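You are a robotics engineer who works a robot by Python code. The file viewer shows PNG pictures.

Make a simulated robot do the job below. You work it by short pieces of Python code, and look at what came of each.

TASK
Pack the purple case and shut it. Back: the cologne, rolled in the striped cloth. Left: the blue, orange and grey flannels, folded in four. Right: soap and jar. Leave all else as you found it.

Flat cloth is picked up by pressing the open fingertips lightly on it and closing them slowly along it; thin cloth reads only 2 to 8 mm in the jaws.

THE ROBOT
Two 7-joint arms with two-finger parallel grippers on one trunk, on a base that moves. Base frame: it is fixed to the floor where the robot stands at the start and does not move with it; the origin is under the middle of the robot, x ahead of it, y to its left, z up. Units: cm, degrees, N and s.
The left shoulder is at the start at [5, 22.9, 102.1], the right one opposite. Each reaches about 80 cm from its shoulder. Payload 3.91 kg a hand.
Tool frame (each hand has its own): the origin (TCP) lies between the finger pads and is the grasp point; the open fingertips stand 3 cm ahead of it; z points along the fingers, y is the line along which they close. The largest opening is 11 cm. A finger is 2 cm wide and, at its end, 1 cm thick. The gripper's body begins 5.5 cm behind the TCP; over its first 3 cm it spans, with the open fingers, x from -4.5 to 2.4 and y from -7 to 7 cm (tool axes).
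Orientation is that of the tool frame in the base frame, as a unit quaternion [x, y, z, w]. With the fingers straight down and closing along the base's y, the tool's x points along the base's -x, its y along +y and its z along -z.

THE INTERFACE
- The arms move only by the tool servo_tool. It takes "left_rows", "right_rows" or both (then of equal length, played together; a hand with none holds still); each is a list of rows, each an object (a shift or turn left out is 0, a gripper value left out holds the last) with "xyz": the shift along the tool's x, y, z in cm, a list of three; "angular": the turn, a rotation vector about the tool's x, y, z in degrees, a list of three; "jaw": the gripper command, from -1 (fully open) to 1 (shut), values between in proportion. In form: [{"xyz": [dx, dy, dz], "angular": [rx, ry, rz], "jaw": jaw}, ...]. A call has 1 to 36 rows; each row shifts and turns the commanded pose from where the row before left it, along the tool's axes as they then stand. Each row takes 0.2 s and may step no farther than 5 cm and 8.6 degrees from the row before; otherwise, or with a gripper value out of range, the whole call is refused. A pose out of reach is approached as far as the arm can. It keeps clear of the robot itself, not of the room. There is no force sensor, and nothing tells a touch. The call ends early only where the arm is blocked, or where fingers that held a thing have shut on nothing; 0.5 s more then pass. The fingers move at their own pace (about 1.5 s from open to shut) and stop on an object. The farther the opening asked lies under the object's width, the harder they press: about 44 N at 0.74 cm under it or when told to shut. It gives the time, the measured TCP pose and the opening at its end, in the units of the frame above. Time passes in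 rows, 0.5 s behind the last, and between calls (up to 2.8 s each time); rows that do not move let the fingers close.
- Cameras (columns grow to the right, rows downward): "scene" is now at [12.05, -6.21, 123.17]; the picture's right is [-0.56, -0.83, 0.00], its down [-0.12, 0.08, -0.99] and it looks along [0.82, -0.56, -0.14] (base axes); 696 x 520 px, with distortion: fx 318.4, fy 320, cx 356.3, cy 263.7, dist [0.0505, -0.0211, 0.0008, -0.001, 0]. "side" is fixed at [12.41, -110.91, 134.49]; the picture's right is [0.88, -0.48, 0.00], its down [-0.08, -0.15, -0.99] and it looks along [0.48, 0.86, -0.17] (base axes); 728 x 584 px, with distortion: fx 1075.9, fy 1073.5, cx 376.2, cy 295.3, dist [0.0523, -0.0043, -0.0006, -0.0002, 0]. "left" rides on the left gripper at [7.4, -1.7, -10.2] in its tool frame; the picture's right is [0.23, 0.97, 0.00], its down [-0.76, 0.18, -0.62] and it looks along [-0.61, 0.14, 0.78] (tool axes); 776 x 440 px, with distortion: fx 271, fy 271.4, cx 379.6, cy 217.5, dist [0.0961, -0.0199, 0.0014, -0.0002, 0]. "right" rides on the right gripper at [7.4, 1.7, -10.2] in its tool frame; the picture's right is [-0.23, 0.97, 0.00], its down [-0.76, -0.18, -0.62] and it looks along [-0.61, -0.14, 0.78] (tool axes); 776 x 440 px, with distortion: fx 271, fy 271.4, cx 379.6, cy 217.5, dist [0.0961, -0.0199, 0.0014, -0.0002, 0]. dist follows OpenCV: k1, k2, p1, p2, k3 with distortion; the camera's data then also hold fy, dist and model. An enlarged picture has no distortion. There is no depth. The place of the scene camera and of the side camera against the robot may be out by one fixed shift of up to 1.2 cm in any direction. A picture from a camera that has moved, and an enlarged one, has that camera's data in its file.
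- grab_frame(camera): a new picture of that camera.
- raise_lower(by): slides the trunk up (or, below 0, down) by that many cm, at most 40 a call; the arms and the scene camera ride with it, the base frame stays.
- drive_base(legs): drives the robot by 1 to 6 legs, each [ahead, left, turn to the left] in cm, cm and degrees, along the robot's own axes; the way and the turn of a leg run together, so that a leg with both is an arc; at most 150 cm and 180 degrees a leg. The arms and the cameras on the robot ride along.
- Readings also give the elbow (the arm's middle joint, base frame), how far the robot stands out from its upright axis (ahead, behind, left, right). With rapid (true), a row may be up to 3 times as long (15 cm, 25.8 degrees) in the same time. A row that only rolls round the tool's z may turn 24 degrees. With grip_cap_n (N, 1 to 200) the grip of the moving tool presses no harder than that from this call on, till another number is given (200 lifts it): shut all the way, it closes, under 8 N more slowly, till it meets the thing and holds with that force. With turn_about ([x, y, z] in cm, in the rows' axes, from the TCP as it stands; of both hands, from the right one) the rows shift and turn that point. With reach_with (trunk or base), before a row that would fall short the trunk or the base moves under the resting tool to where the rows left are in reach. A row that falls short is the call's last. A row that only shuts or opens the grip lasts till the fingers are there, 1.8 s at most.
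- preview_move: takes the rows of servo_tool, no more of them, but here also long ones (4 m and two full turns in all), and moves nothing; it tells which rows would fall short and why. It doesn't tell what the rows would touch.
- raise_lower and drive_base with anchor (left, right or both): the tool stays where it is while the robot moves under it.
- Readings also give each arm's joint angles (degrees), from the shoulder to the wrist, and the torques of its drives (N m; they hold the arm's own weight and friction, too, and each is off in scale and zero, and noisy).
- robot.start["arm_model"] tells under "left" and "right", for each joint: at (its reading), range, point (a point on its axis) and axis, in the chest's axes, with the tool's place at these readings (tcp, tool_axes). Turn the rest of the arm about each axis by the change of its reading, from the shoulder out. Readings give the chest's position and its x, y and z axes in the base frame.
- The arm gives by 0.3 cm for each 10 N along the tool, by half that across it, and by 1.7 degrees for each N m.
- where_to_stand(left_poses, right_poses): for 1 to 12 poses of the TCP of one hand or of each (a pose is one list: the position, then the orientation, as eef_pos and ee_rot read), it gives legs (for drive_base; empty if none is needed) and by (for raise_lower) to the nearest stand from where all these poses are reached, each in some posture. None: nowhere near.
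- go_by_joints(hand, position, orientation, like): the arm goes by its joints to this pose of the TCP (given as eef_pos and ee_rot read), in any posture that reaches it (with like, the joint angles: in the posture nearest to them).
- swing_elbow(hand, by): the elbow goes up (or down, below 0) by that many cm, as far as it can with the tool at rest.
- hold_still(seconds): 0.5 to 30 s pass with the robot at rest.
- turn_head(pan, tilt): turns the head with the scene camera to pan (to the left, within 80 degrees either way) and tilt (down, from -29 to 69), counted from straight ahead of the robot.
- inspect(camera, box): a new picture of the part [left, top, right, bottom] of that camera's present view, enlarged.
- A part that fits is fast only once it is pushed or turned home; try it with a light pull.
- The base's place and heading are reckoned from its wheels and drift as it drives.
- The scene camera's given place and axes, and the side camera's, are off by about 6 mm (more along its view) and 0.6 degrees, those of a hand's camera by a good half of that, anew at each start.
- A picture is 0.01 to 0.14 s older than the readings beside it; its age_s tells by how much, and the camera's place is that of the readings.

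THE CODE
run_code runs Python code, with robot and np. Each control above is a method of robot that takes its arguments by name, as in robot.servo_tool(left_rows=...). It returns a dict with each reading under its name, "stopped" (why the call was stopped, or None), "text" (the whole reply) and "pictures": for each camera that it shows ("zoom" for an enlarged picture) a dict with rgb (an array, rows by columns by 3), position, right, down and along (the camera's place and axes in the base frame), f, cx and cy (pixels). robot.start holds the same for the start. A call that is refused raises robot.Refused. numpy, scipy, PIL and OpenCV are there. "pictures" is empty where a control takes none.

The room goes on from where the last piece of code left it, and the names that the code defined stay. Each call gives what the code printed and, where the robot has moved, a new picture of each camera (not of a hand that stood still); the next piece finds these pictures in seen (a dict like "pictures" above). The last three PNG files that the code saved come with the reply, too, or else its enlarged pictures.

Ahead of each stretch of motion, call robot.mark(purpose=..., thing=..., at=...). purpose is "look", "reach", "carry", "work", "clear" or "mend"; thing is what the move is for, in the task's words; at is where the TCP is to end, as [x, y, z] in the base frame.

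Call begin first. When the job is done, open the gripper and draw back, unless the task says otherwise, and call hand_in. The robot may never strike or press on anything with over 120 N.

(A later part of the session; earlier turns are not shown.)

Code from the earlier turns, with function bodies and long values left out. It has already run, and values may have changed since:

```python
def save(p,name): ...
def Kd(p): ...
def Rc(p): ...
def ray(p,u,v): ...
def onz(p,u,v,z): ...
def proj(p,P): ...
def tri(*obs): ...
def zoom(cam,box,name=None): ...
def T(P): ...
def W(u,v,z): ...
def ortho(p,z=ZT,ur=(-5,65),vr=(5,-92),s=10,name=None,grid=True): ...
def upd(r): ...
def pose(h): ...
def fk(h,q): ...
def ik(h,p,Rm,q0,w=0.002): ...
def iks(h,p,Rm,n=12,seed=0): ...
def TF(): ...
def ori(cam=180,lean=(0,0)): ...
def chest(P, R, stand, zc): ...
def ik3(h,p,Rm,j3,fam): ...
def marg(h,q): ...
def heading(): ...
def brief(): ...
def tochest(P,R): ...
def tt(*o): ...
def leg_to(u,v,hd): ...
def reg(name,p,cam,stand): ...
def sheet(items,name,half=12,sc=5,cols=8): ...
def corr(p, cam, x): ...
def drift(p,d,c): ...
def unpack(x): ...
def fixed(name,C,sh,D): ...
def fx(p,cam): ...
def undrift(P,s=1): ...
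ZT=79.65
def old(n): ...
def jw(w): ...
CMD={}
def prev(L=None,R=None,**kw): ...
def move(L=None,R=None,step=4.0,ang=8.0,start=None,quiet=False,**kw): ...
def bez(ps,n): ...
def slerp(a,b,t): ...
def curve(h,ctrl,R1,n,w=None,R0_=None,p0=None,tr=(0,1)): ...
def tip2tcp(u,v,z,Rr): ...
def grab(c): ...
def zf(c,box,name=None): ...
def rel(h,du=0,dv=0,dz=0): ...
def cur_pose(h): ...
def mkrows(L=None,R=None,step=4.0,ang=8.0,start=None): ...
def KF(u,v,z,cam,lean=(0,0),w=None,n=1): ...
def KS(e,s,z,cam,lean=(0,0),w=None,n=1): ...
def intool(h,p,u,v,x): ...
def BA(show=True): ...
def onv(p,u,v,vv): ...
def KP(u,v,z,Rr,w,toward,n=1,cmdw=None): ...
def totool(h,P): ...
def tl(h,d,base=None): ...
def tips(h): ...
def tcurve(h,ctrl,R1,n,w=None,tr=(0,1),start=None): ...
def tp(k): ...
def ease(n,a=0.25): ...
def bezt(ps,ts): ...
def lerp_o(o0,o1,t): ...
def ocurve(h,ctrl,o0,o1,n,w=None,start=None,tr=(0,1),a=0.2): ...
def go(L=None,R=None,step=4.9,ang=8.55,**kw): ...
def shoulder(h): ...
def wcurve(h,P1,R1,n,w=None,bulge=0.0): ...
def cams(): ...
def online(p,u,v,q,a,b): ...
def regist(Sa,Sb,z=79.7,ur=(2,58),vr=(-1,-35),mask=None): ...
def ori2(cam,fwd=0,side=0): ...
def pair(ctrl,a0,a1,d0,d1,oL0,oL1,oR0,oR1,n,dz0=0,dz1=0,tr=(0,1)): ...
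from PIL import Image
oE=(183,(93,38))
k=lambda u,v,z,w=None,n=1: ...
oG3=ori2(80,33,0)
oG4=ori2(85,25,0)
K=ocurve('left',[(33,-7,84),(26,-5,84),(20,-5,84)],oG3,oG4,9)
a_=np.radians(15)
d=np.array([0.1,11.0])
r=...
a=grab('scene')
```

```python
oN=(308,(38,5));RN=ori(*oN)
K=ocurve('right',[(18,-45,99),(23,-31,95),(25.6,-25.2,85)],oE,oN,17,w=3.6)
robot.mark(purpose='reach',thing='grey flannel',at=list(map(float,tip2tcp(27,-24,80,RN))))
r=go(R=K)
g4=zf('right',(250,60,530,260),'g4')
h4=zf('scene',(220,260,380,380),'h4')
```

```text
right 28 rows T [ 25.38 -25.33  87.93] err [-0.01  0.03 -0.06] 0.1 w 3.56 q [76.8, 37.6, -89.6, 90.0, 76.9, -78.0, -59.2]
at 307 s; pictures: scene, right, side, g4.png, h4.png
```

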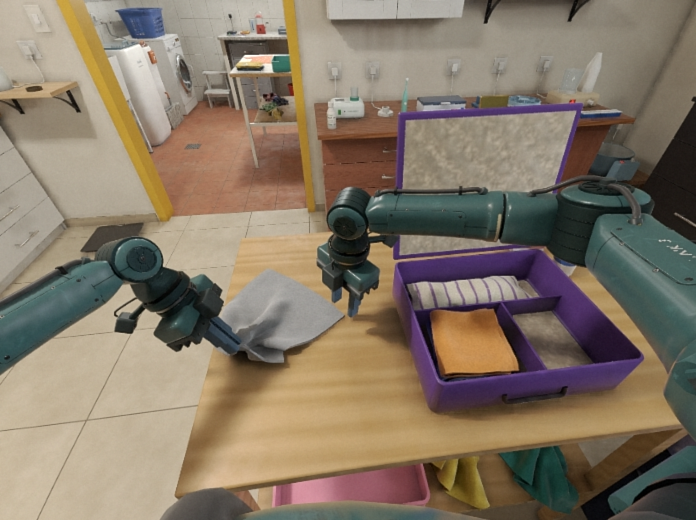

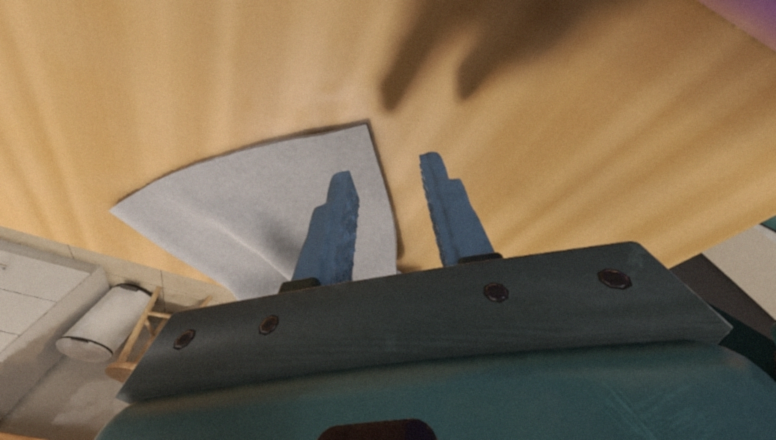

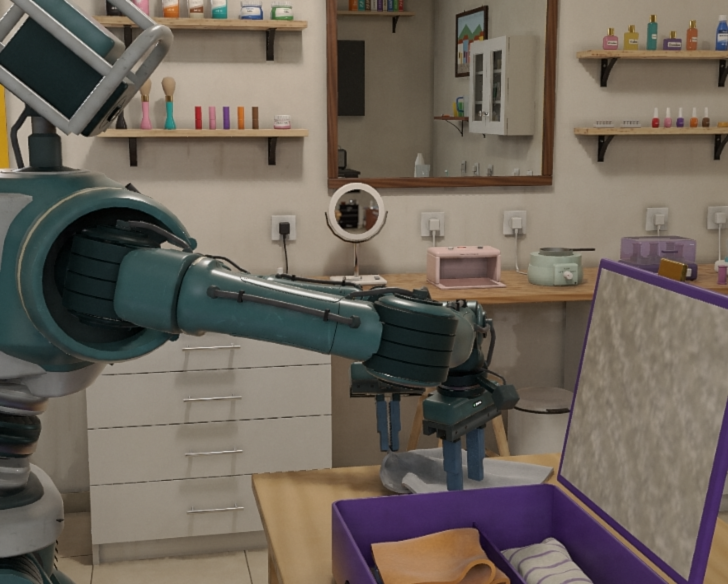

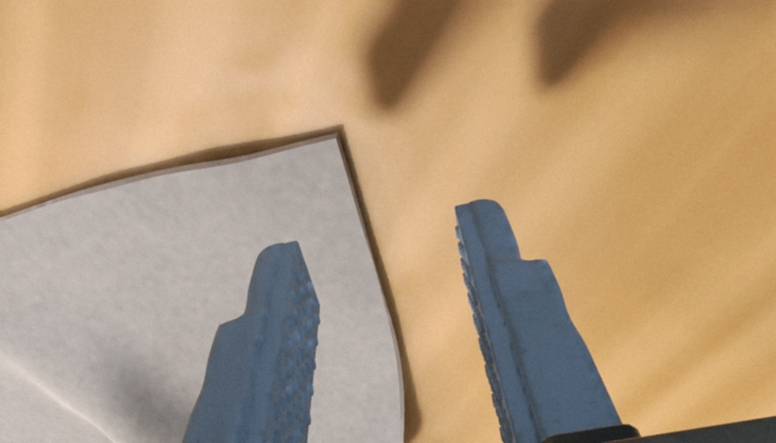

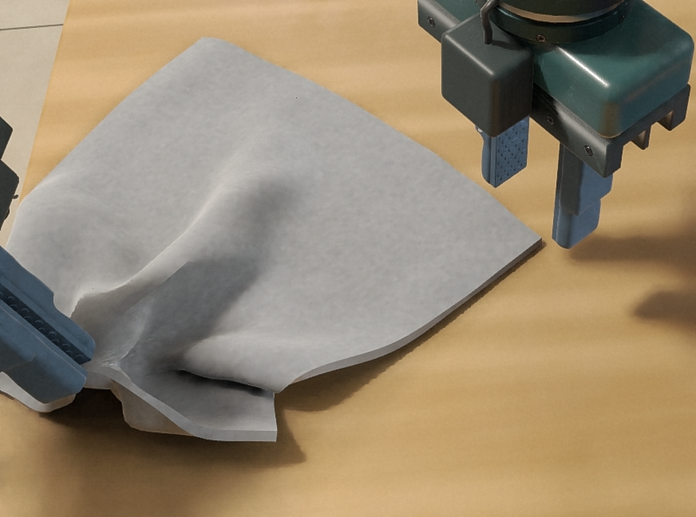

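```python
print(tt((g4,337,137),(h4,541,238)))
print([T(onz(g4,x,y,80.1)) for x,y in [(337,137),(362,230),(383,310),(400,400),(200,168)]])
print([T(onz(h4,x,y,80.1)) for x,y in [(541,238),(480,282),(420,326)]])
```

```text
(array([ 27.53, -25.31,  80.21]), array([0.02, 0.02]))
[array([ 27.52, -25.28,  80.1 ]), array([ 25.62, -22.86,  80.1 ]), array([ 23.65, -20.32,  80.1 ]), array([ 21.13, -16.64,  80.1 ]), array([ 30.93, -22.5 ,  80.1 ])]
[array([ 27.64, -25.3 ,  80.1 ]), array([ 25.3 , -22.21,  80.1 ]), array([ 23.09, -19.34,  80.1 ])]
at 307 s; pictures: none, as the robot has not moved
```

```python
def pinch(h,edgept,nout,R_,z=79.8,w=3.6,out=1.0,travel=3.2,pre=(82.0,80.6)):
    n_=np.array(nout,float);n_/=np.linalg.norm(n_);p0=np.array(edgept,float)+n_*out;tw=(n_[0],n_[1],0)
    K=[KP(p0[0],p0[1],zz,R_,w,tw,1 if i==0 else 1) for i,zz in enumerate(pre)]+[KP(p0[0],p0[1],z,R_,w,tw,2)]
    for i in range(1,9):
        t=i/8;ww=w*(1-t)+0.2*t;p_=p0-n_*travel*t
        K.append(KP(p_[0],p_[1],z,R_,ww,tw,1,cmdw=(ww if i<8 else 0)))
    K.append(K[-1][:3]+(2,));return K
r=go(R=pinch('right',(26.73,-24.28),(-0.788,-0.615),RN),grip_cap_n=35)
g4=zf('right',(250,60,530,260),'g4')
```

```text
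right 14 rows T [ 28.3  -22.94  82.99] err [-0.04  0.08  0.19] 0.2 w 0.34 q [72.4, 29.2, -89.9, 74.8, 75.4, -73.4, -65.3]
at 310 s; pictures: scene, right, side, g4.png
```

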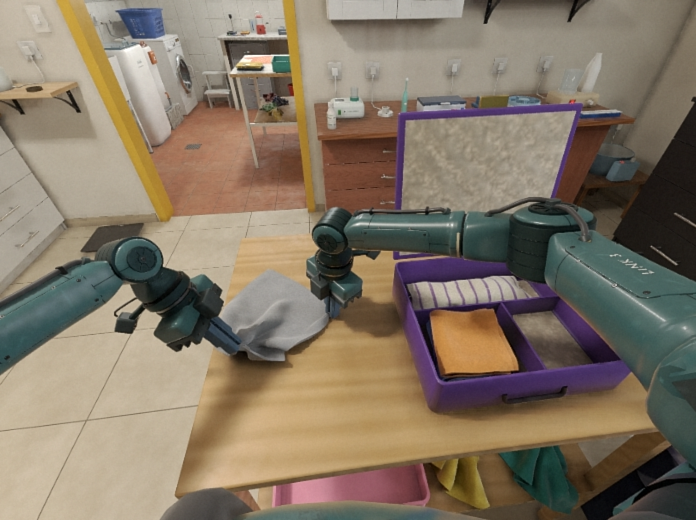

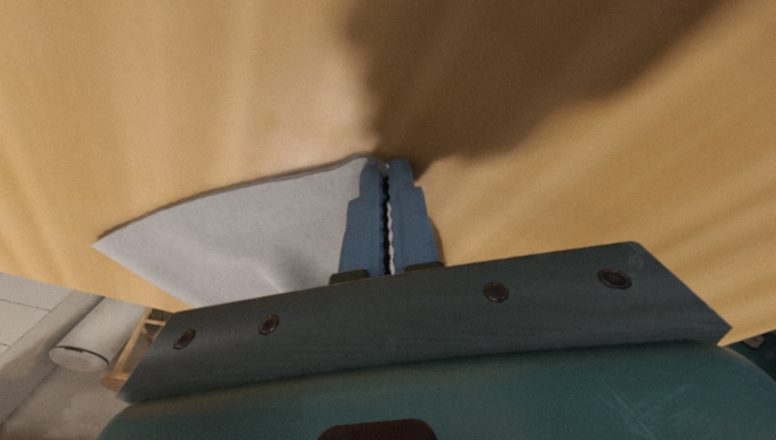

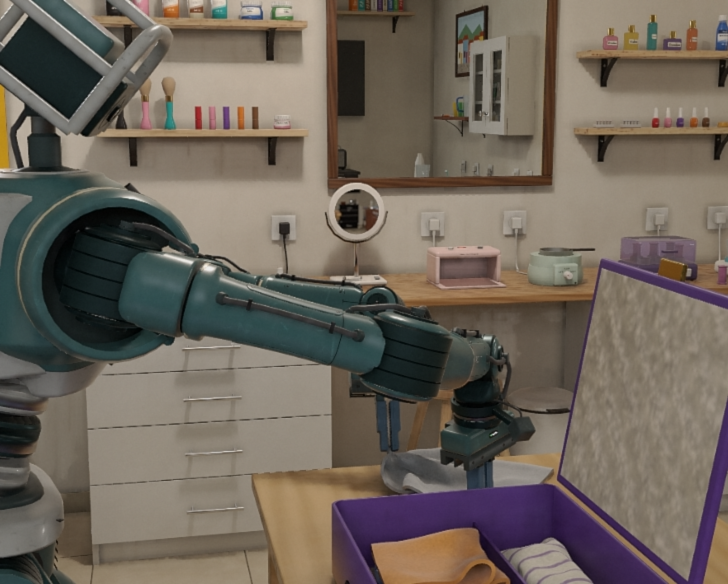

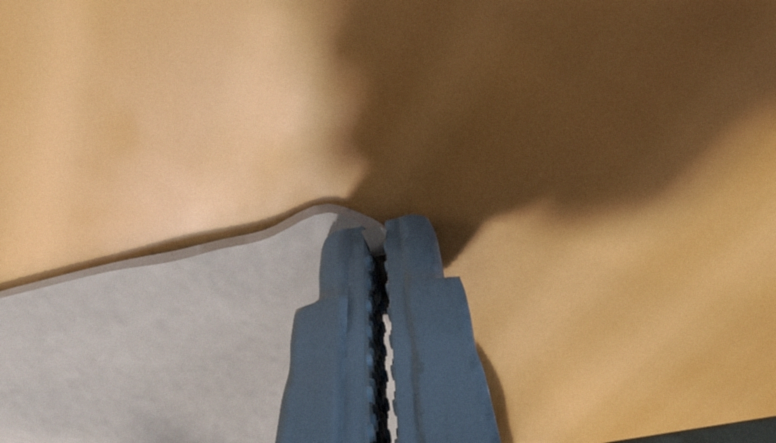

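```python
oN2=(282,(38,3))
KR=ocurve('right',[(28,-23.5,82),(24,-27.5,82.7),(20,-29.4,82.3)],oN,oN2,9)
KL=ocurve('left',[(21,-5.2,83.5),(23,-5.7,82.2)],oG4,oG4,9)
robot.mark(purpose='work',thing='grey flannel',at=list(map(float,KR[-1][0])))
r=go(L=KL,R=KR)
h4=zf('scene',(190,260,390,410),'h4')
a=grab('scene');ortho(a,80.2,(0,50),(5,-45),14,'o1')
```

```text
left 9 rows T [23.13 -4.47 84.87] err [ 0.02 -0.03 -0.05] 0.2 w 0.44 q [67.1, 15.0, -75.5, 56.8, 91.3, -76.8, -74.2]
right 9 rows T [ 19.84 -29.43  85.26] err [-0.04  0.07 -0.04] 0.2 w 0.34 q [71.2, 46.5, -89.4, 103.5, 72.7, -77.9, -28.2]
at 312 s; pictures: scene, right, left, side, h4.png, o1.png
```

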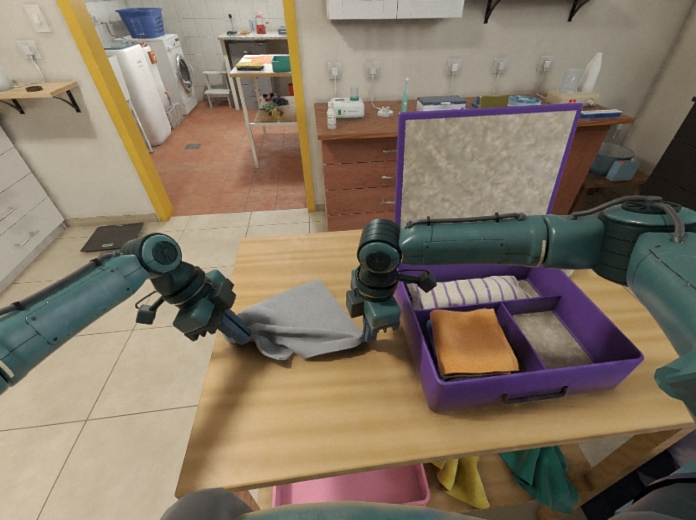

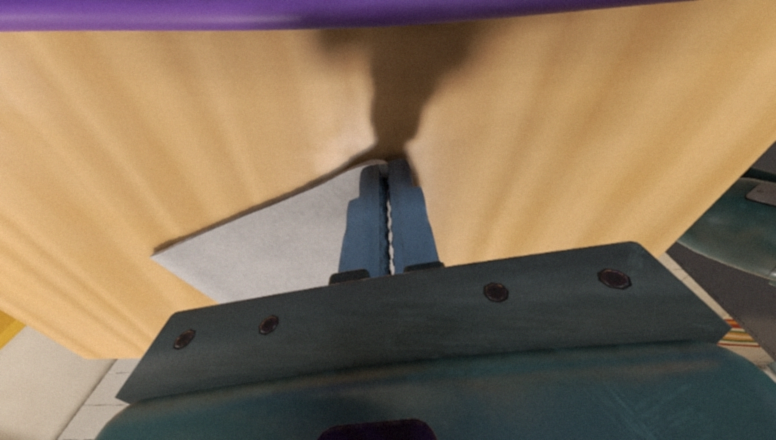

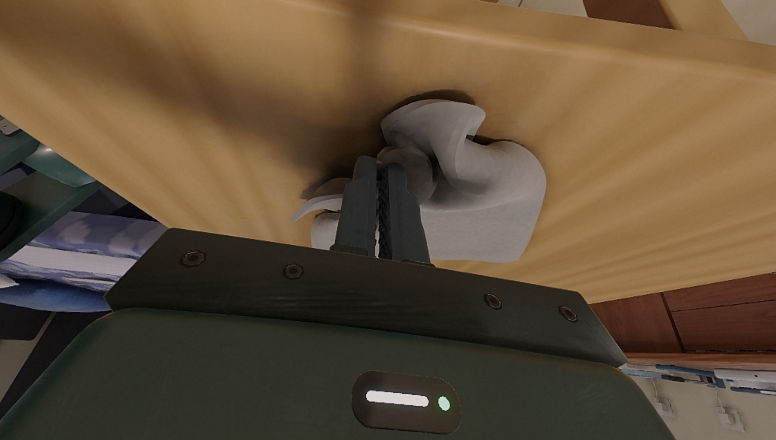

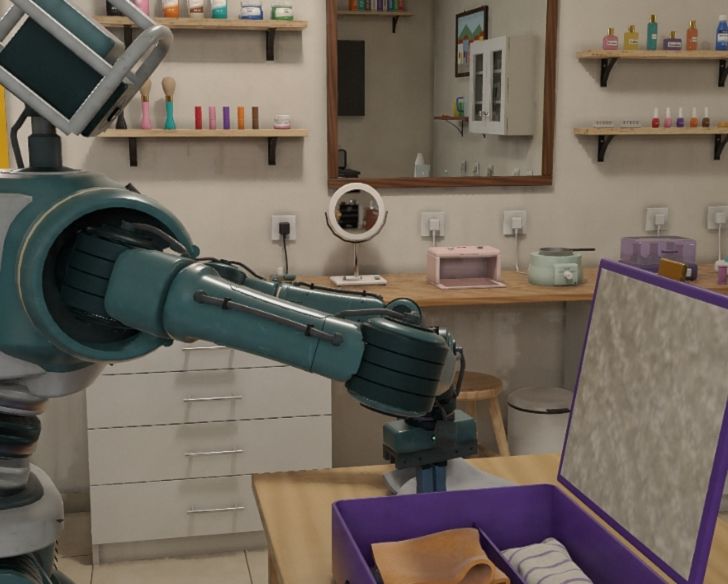

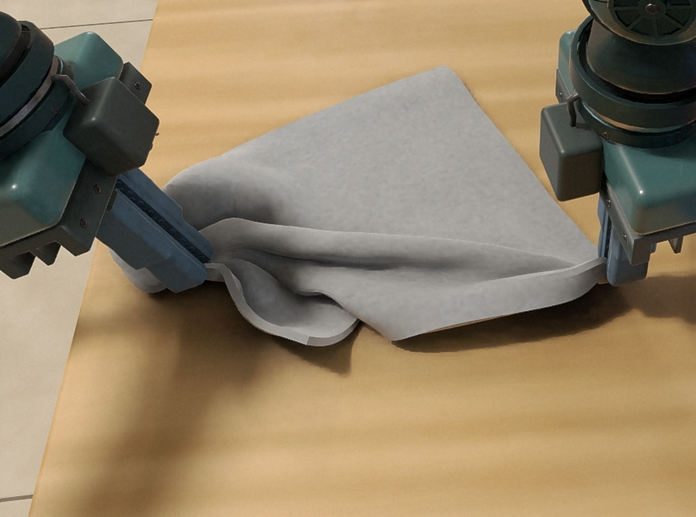

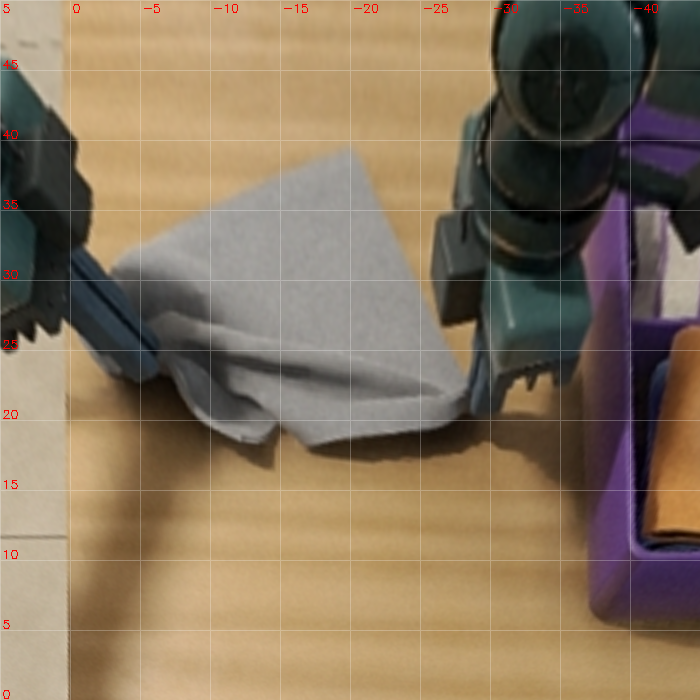

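```python
h5=zf('scene',(230,310,330,385),'h5')
l5=zf('left',(270,150,390,240),None);Image.fromarray(np.clip(l5['rgb']*1.5,0,255).astype(np.uint8)).save('l5.png')
s5=zf('side',(370,440,500,510),'s5')
```

```text
at 312 s; pictures: h5.png, l5.png, s5.png
```

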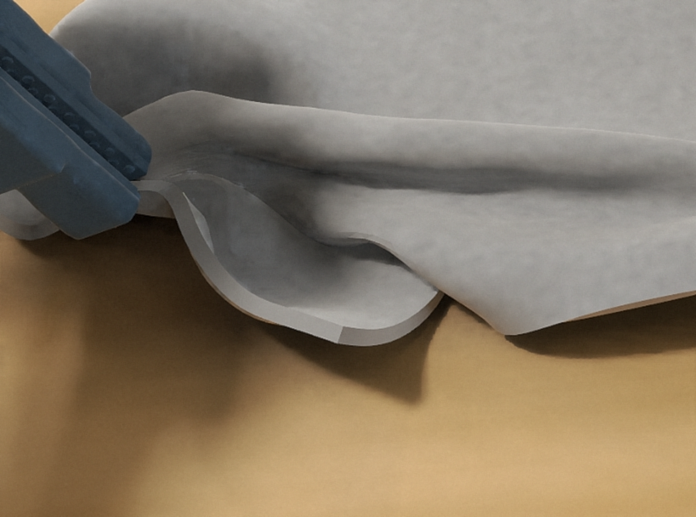

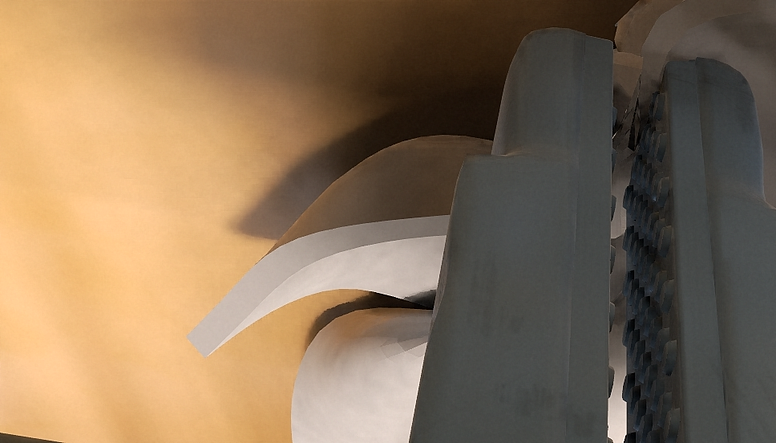

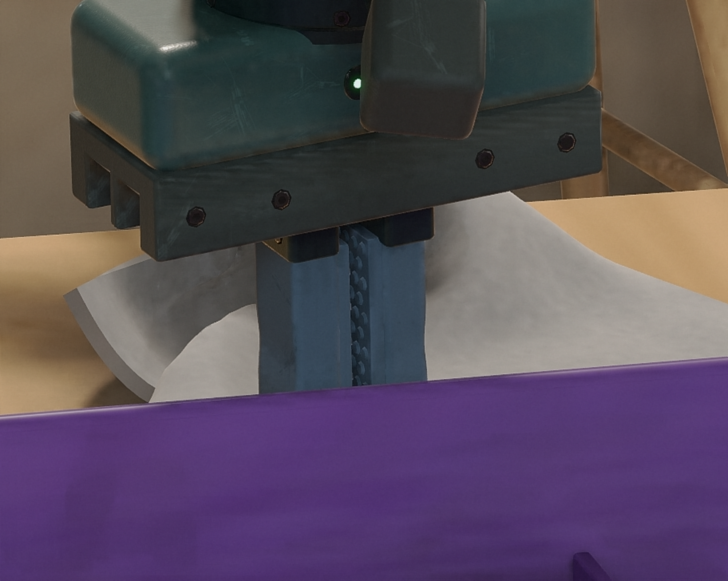

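```python
print(tt((h5,340,335),(l5,198,346),(s5,70,293)))
print(T(onz(h5,440,293,80.1)),T(onz(h5,510,333,80.1)),T(onz(h5,420,404,79.65)))
```

```text
(array([ 17.08, -12.75,  82.46]), array([0.05, 0.15, 0.17]))
[ 19.75 -14.87  80.1 ] [ 18.26 -16.77  80.1 ] [ 16.68 -14.38  79.65]
at 312 s; pictures: none, as the robot has not moved
```

```python
oK=(132,(42,4))
Q4=ori(*oG4)
K=[(tip2tcp(23,-5.7,81.6,Q4),Q4,1.0,2),(tip2tcp(23,-5.7,81.7,Q4),Q4,2.4,2)]
K+=ocurve('left',[(22.7,-5.2,85),(19,-8,88),(16.8,-11.3,86)],oG4,oK,9,w=3.8,start=K[-1])
robot.mark(purpose='reach',thing='grey flannel',at=list(map(float,tip2tcp(18,-12.5,80,ori(*oK)))))
r=go(L=K)
h5=zf('scene',(220,300,340,390),'h5')
l5=zf('left',(260,60,520,240),None);Image.fromarray(np.clip(l5['rgb']*1.5,0,255).astype(np.uint8)).save('l5.png')
s5=zf('side',(370,440,500,510),'s5')
```

```text
left 13 rows T [ 16.7  -11.42  88.92] err [ 0.06  0.02 -0.07] 0.2 w 3.82 q [75.2, 9.9, -87.4, 83.6, 71.6, -89.2, 10.3]
at 315 s; pictures: scene, left, side, h5.png, l5.png, s5.png
```

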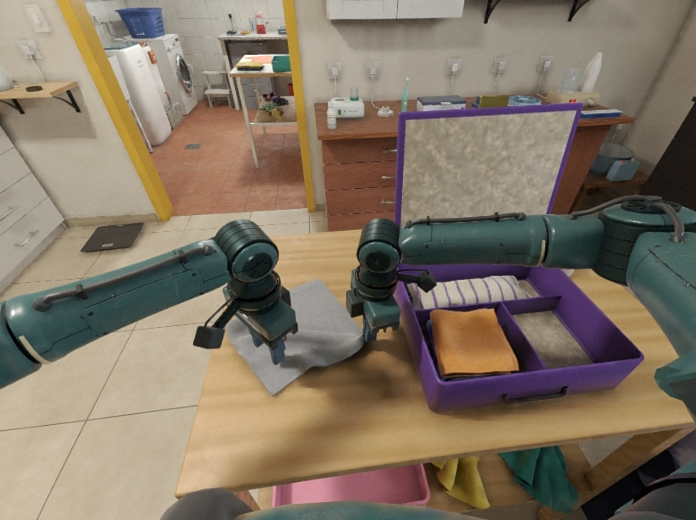

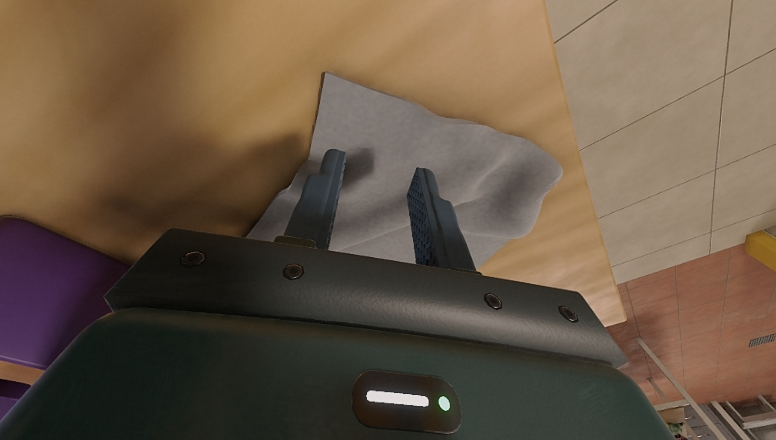

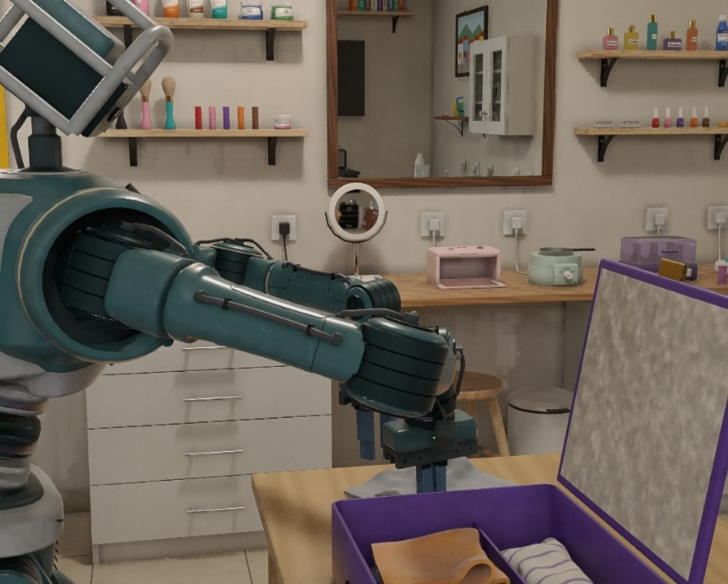

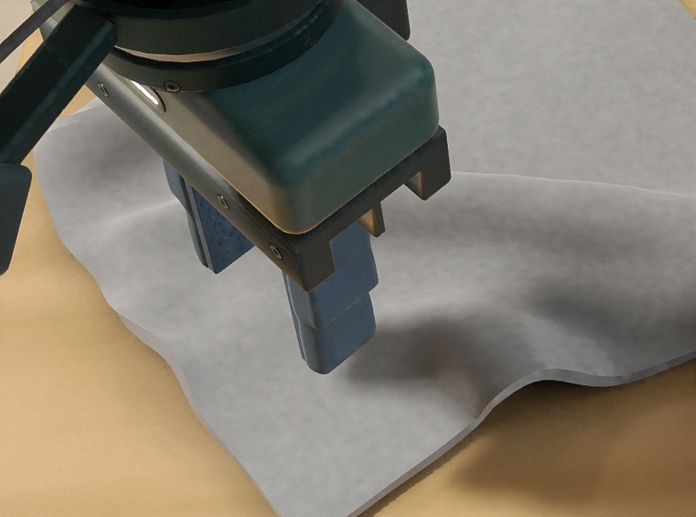

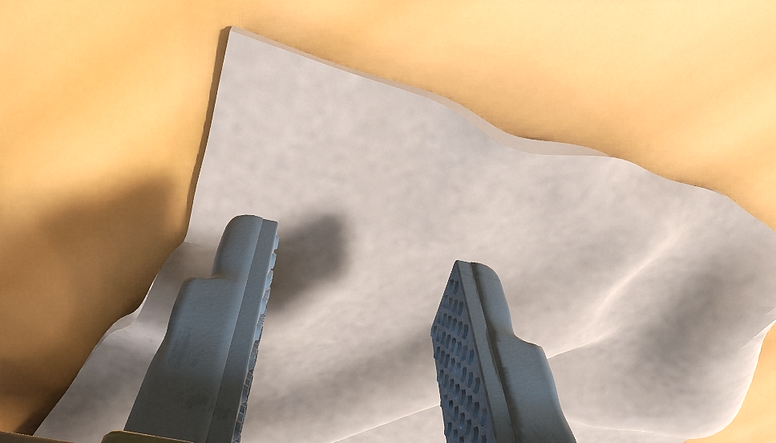

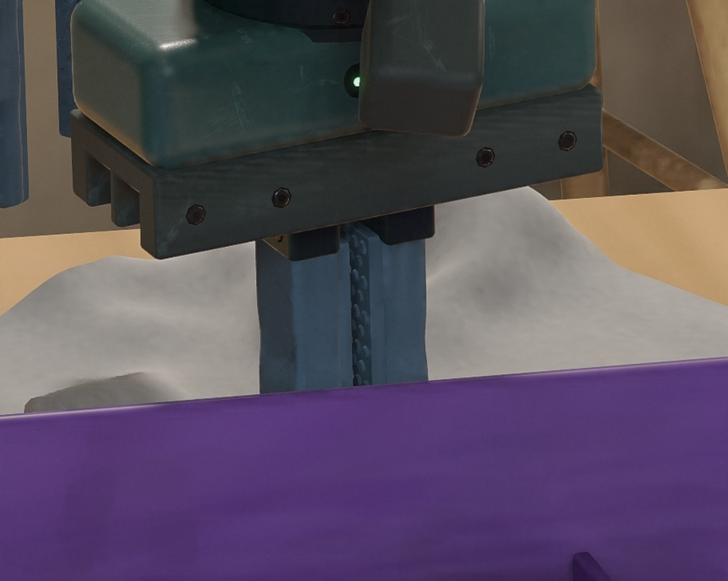

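```python
h6=zf('scene',(240,350,340,410),'h6')
print([T(onz(l5,x,y,80.1)) for x,y in [(231,33),(215,110),(198,185),(340,68),(440,103)]])
a=grab('scene');ortho(a,80.1,(0,50),(5,-45),14,'o1')
```

```text
[array([ 11.99, -11.53,  80.1 ]), array([ 13.14, -13.13,  80.1 ]), array([ 14.4 , -14.95,  80.1 ]), array([14.25, -9.8 , 80.1 ]), array([16.56, -8.12, 80.1 ])]
at 315 s; pictures: h6.png, o1.png
```

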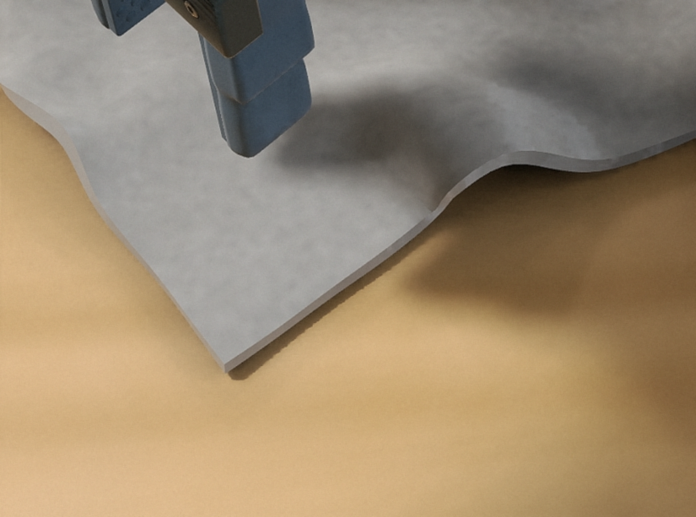

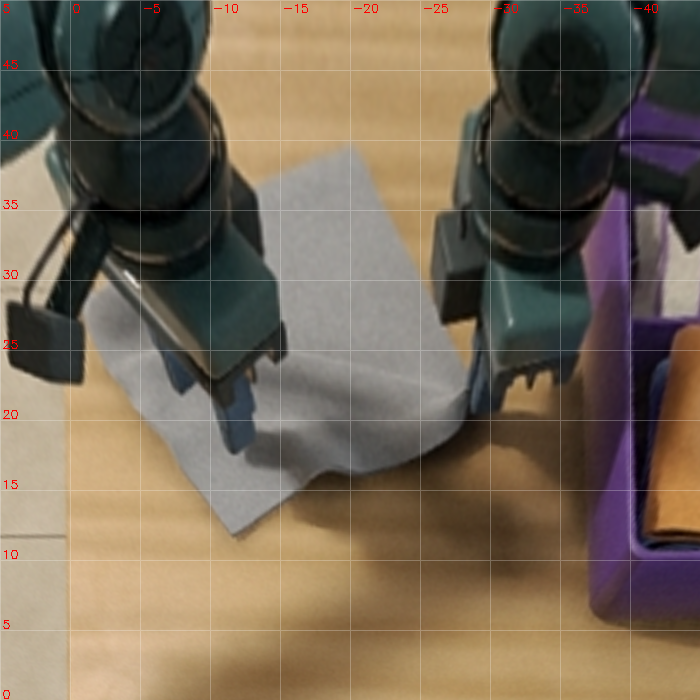

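```python
oK=(125,(35,5));RK=ori(*oK)
Kp=pinch('left',(12.75,-12.6),(-0.818,-0.575),RK,z=79.9,pre=(82.2,80.7))
K=[KP(13.0,-12.8,84.2,slerp(cur_pose('left')[1],RK,0.6),3.6,(-0.818,-0.575,0),2)]+Kp
robot.mark(purpose='reach',thing='grey flannel',at=list(map(float,K[-1][0])))
r=go(L=K,grip_cap_n=35)
l5=zf('left',(260,60,520,240),None);Image.fromarray(np.clip(l5['rgb']*1.5,0,255).astype(np.uint8)).save('l5.png')
print(T(tips('left')),T(tips('right')))
```

```text
left 16 rows T [ 14.71 -11.4   83.69] err [0.29 0.03 0.79] 0.5 w 0.26 q [70.7, 11.6, -92.4, 86.4, 66.1, -83.0, 6.4]
[ 14.63 -11.28  79.91] [ 20.  -29.4  82.3]
at 319 s; pictures: scene, left, side, l5.png
```

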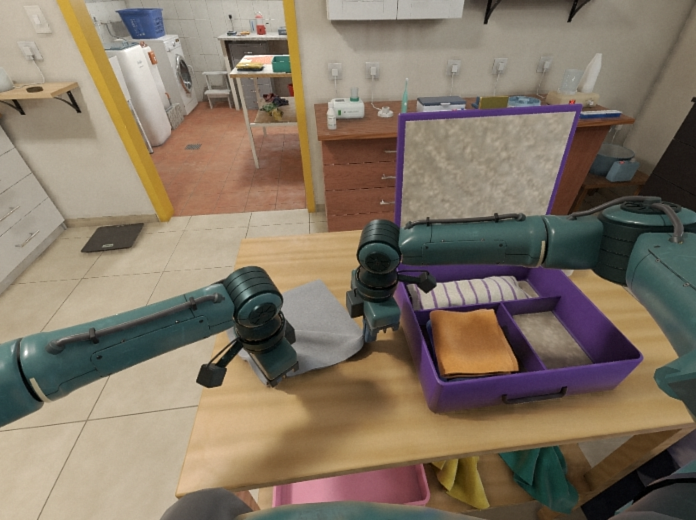

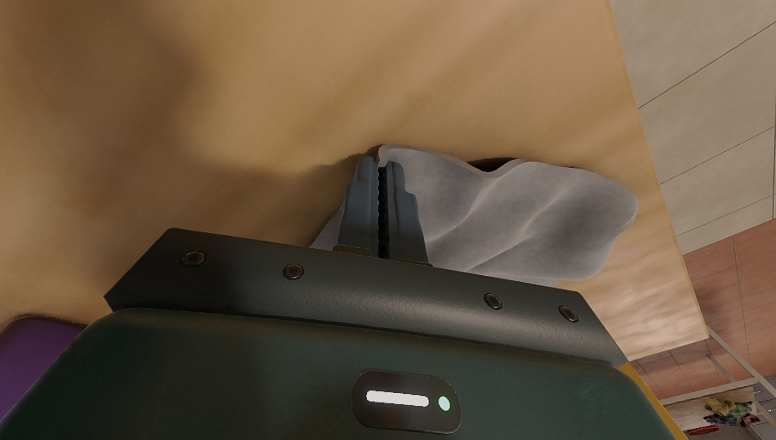

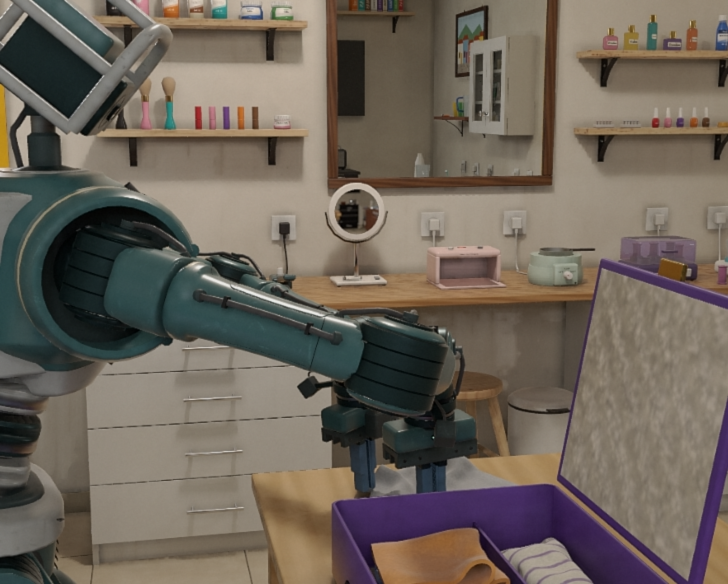

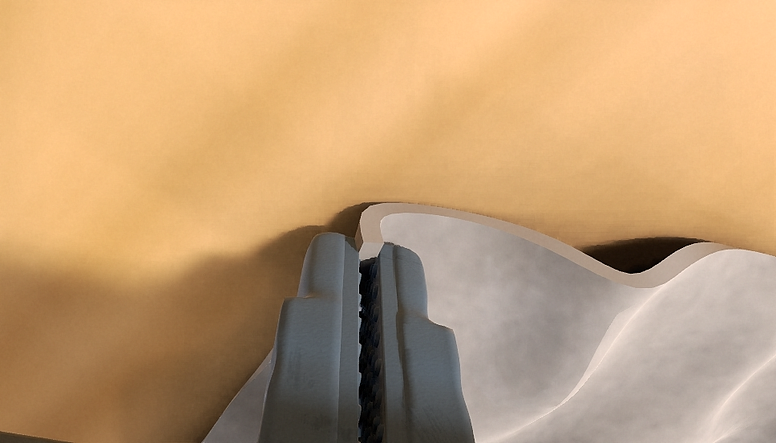

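```python
dv=T(tips('left'))-T(tips('right'));a0=np.degrees(np.arctan2(dv[1],dv[0]));d0=np.hypot(dv[0],dv[1]);print(a0,d0,dv)
oL=(90,(0,0));oR=(270,(0,0))
KL,KR=pair([(17.3,-20,88),(15,-18.8,100),(9,-18.5,107),(7,-18.5,107)],a0,90,d0,22.2,oK,oL,oN2,oR,18,dz0=dv[2],tr=(0,0.7))
robot.mark(purpose='work',thing='grey flannel',at=list(map(float,KR[-1][0])))
r=go(L=KL,R=KR)
```

```text
106.50145717221821 18.900773564518673 [-5.37 18.12 -2.39]
left 18 rows T [  7.13  -7.35 110.07] err [0.13 0.05 0.07] 0.4 w 0.23 q [100.9, 25.0, -79.7, 106.8, 104.2, -100.9, -21.0]
right 18 rows T [  7.05 -29.43 109.97] err [ 0.05  0.17 -0.03] 0.4 w 0.31 q [101.9, 48.5, -77.0, 127.6, 110.0, -102.0, 7.7]
at 323 s; pictures: scene, right, left, side
```

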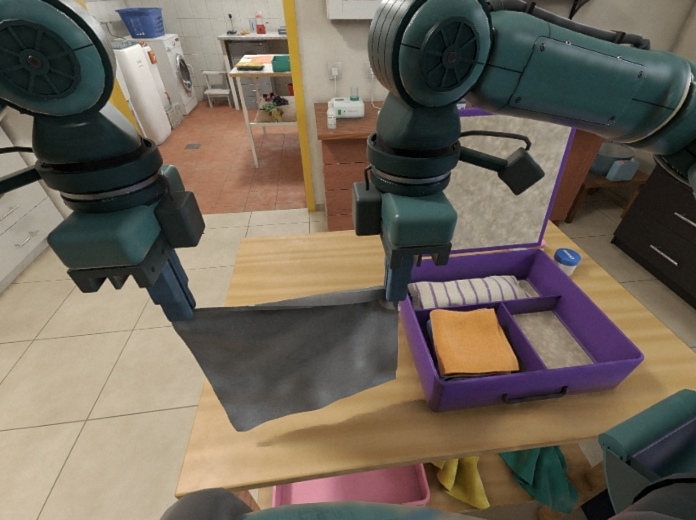

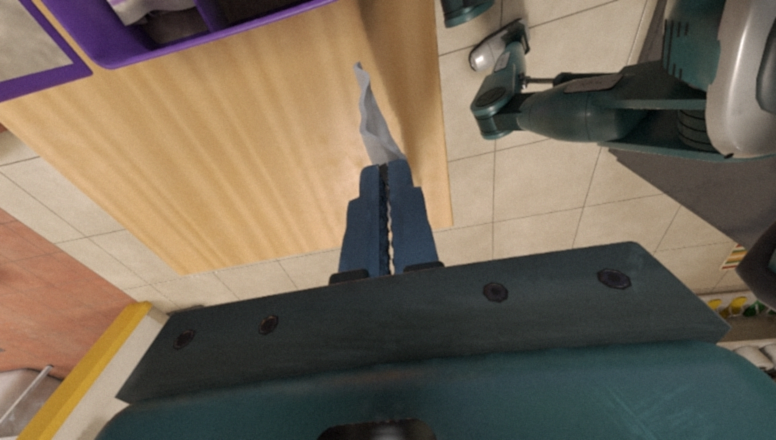

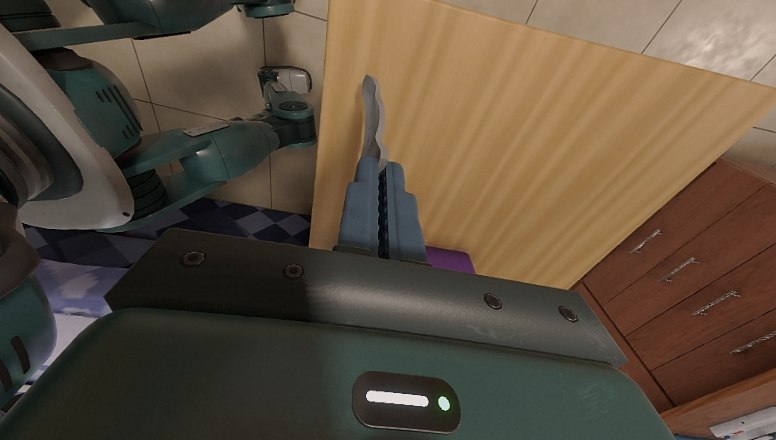

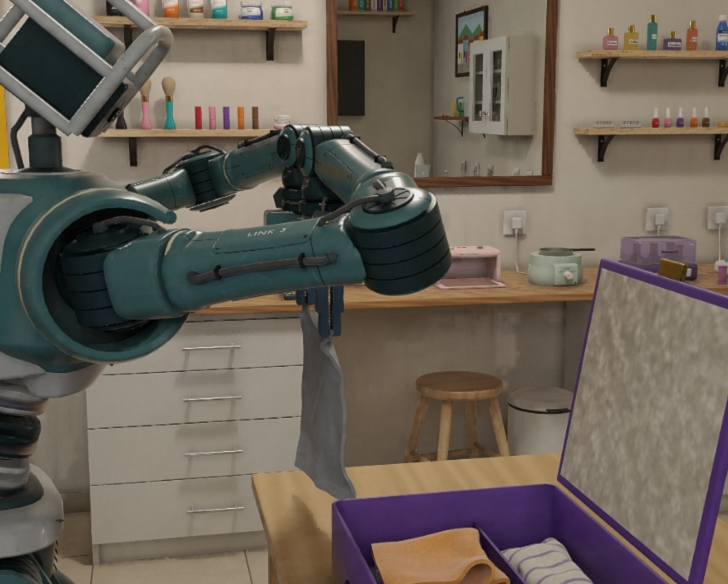

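```python
a=grab('scene');c=grab('side')
print(ZT,tt((a,395,378),(c,352,497)),tt((a,241,430),(c,295,463)))
prof=[(8,24.6),(10,22.5),(13,20.2),(16.2,17.6),(19.3,14.9),(22.2,12.2),(24.7,9.7),(26.4,7.9)]
KL=[KF(u,-7.4,79.65+h,90,n=2) for u,h in prof];KR=[KF(u,-29.6,79.65+h,270,n=2) for u,h in prof]
robot.mark(purpose='work',thing='grey flannel',at=list(map(float,KR[-1][0])))
r=go(L=KL,R=KR)
a=grab('scene');ortho(a,80.1,(0,40),(5,-45),14,'o1')
h6=zf('scene',(190,290,430,470),'h6')
```

```text
79.65 (array([  8.85, -31.52,  86.64]), array([0.19, 0.19])) (array([ 5.08, -8.43, 83.64]), array([0.1, 0.1]))
left 16 rows T [26.5  -7.36 90.53] err [ 0.1   0.04 -0.02] 0.2 w 0.23 q [82.5, 0.1, -91.7, 48.4, 85.5, -83.9, -56.7]
right 16 rows T [ 26.37 -29.52  90.5 ] err [-0.03  0.08 -0.05] 0.2 w 0.31 q [81.2, 41.4, -90.8, 88.2, 83.7, -83.1, -27.3]
at 331 s; pictures: scene, right, left, side, o1.png, h6.png
```

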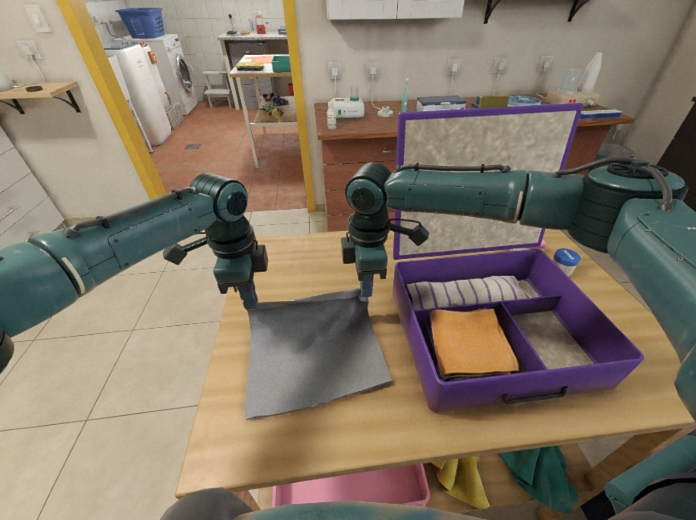

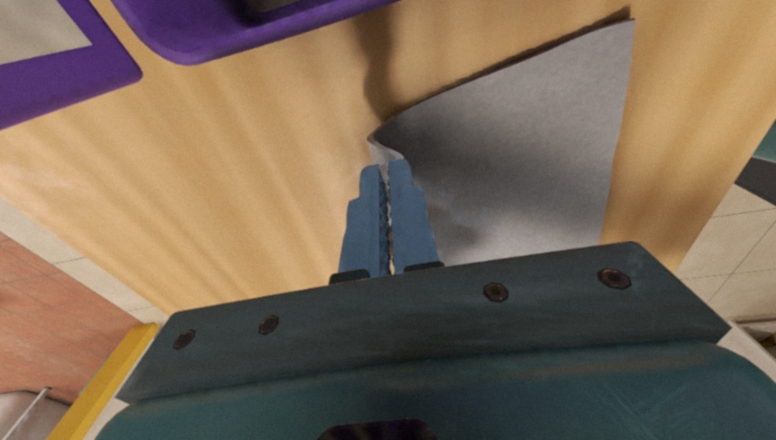

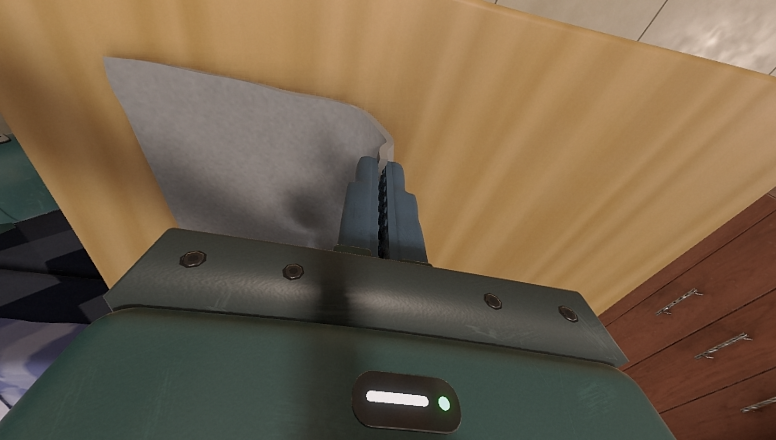

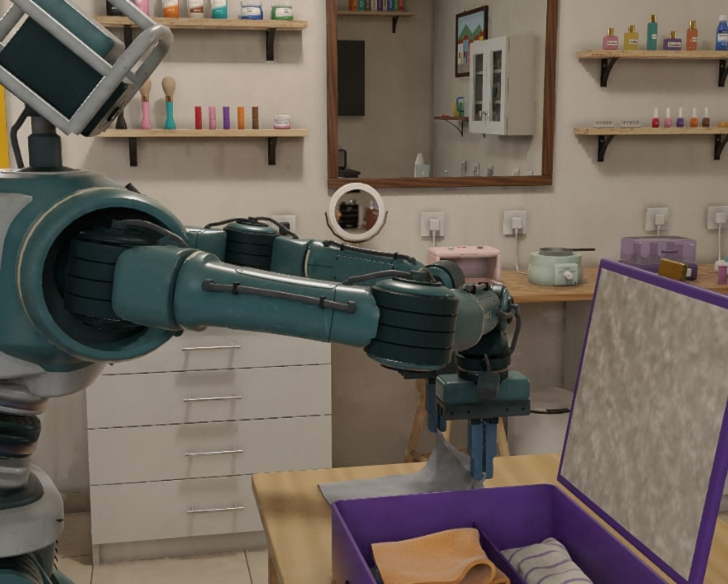

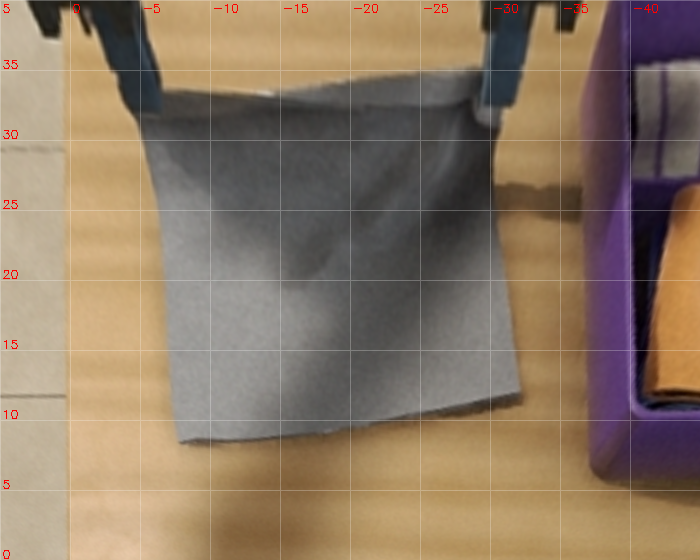

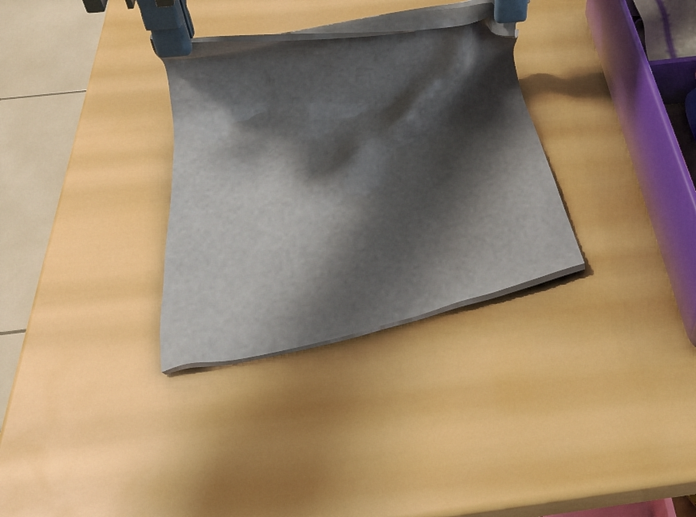

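```python
h7=zf('scene',(325,275,395,327),'h7')
g7=zf('right',(330,100,450,190),'g7')
s7=zf('side',(400,420,520,500),'s7')
gq=grab('right');lq=grab('left')
print('R low',tt((h6,584,266),(gq,634,20)),'L low',tt((h6,162,369),(lq,104,58)))
```

```text
R low (array([ 11.62, -32.03,  80.43]), array([0.03, 0.03])) L low (array([ 8.53, -7.68, 80.  ]), array([0.09, 0.09]))
at 331 s; pictures: h7.png, g7.png, s7.png
```

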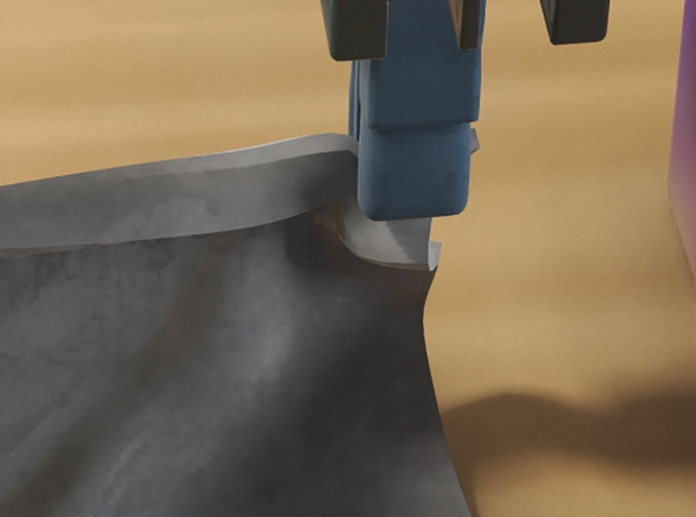

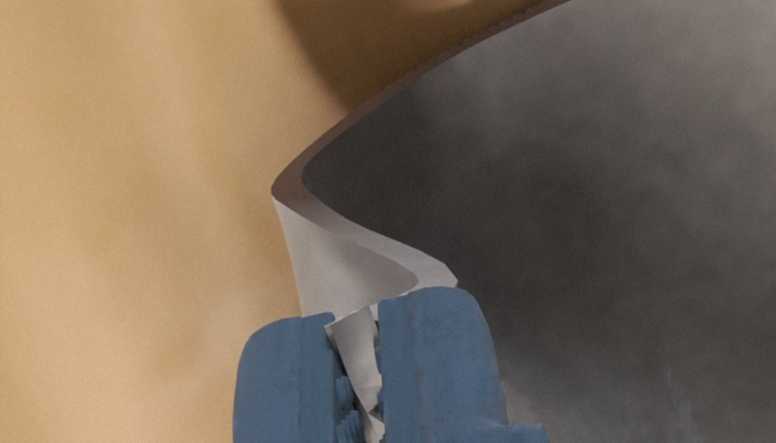

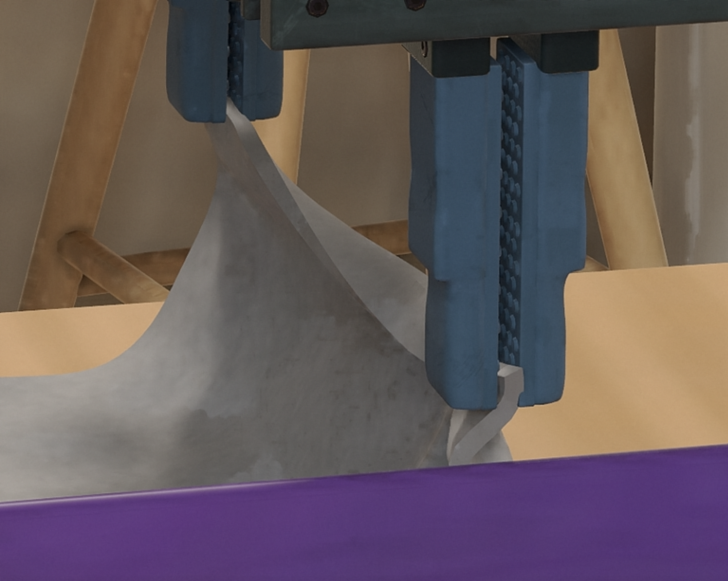

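```python
prof=[(23.5,9.2),(20,9.3),(16.4,7.8),(13.2,5),(10.8,2.4)]
KL=[];KR=[]
for i,(u,h) in enumerate(prof):
    t=(i+1)/5
    KL.append(KF(u-0.9*t,-7.4-1.45*t,79.65+h,90+7*t,(7*t,38*t),n=2))
    KR.append(KF(u+2.3*t,-29.6-0.8*t,79.65+h,270+7*t,(7*t,38*t),n=2))
robot.mark(purpose='work',thing='grey flannel',at=list(map(float,KR[-1][0])))
r=go(L=KL,R=KR)
gq=zf('right',(200,20,600,280),'gq');lq=zf('left',(180,20,580,280),'lq')
```

```text
left 10 rows T [ 8.14 -9.04 84.4 ] err [ 0.07  0.04 -0.01] 0.5 w 0.23 q [73.3, 23.0, -111.4, 120.9, 23.9, -82.0, 13.8]
right 10 rows T [ 11.22 -30.48  84.4 ] err [-0.05  0.15 -0.01] 0.2 w 0.29 q [66.0, 50.0, -109.5, 135.0, 14.0, -85.6, 17.2]
at 333 s; pictures: scene, right, left, side, gq.png, lq.png
```

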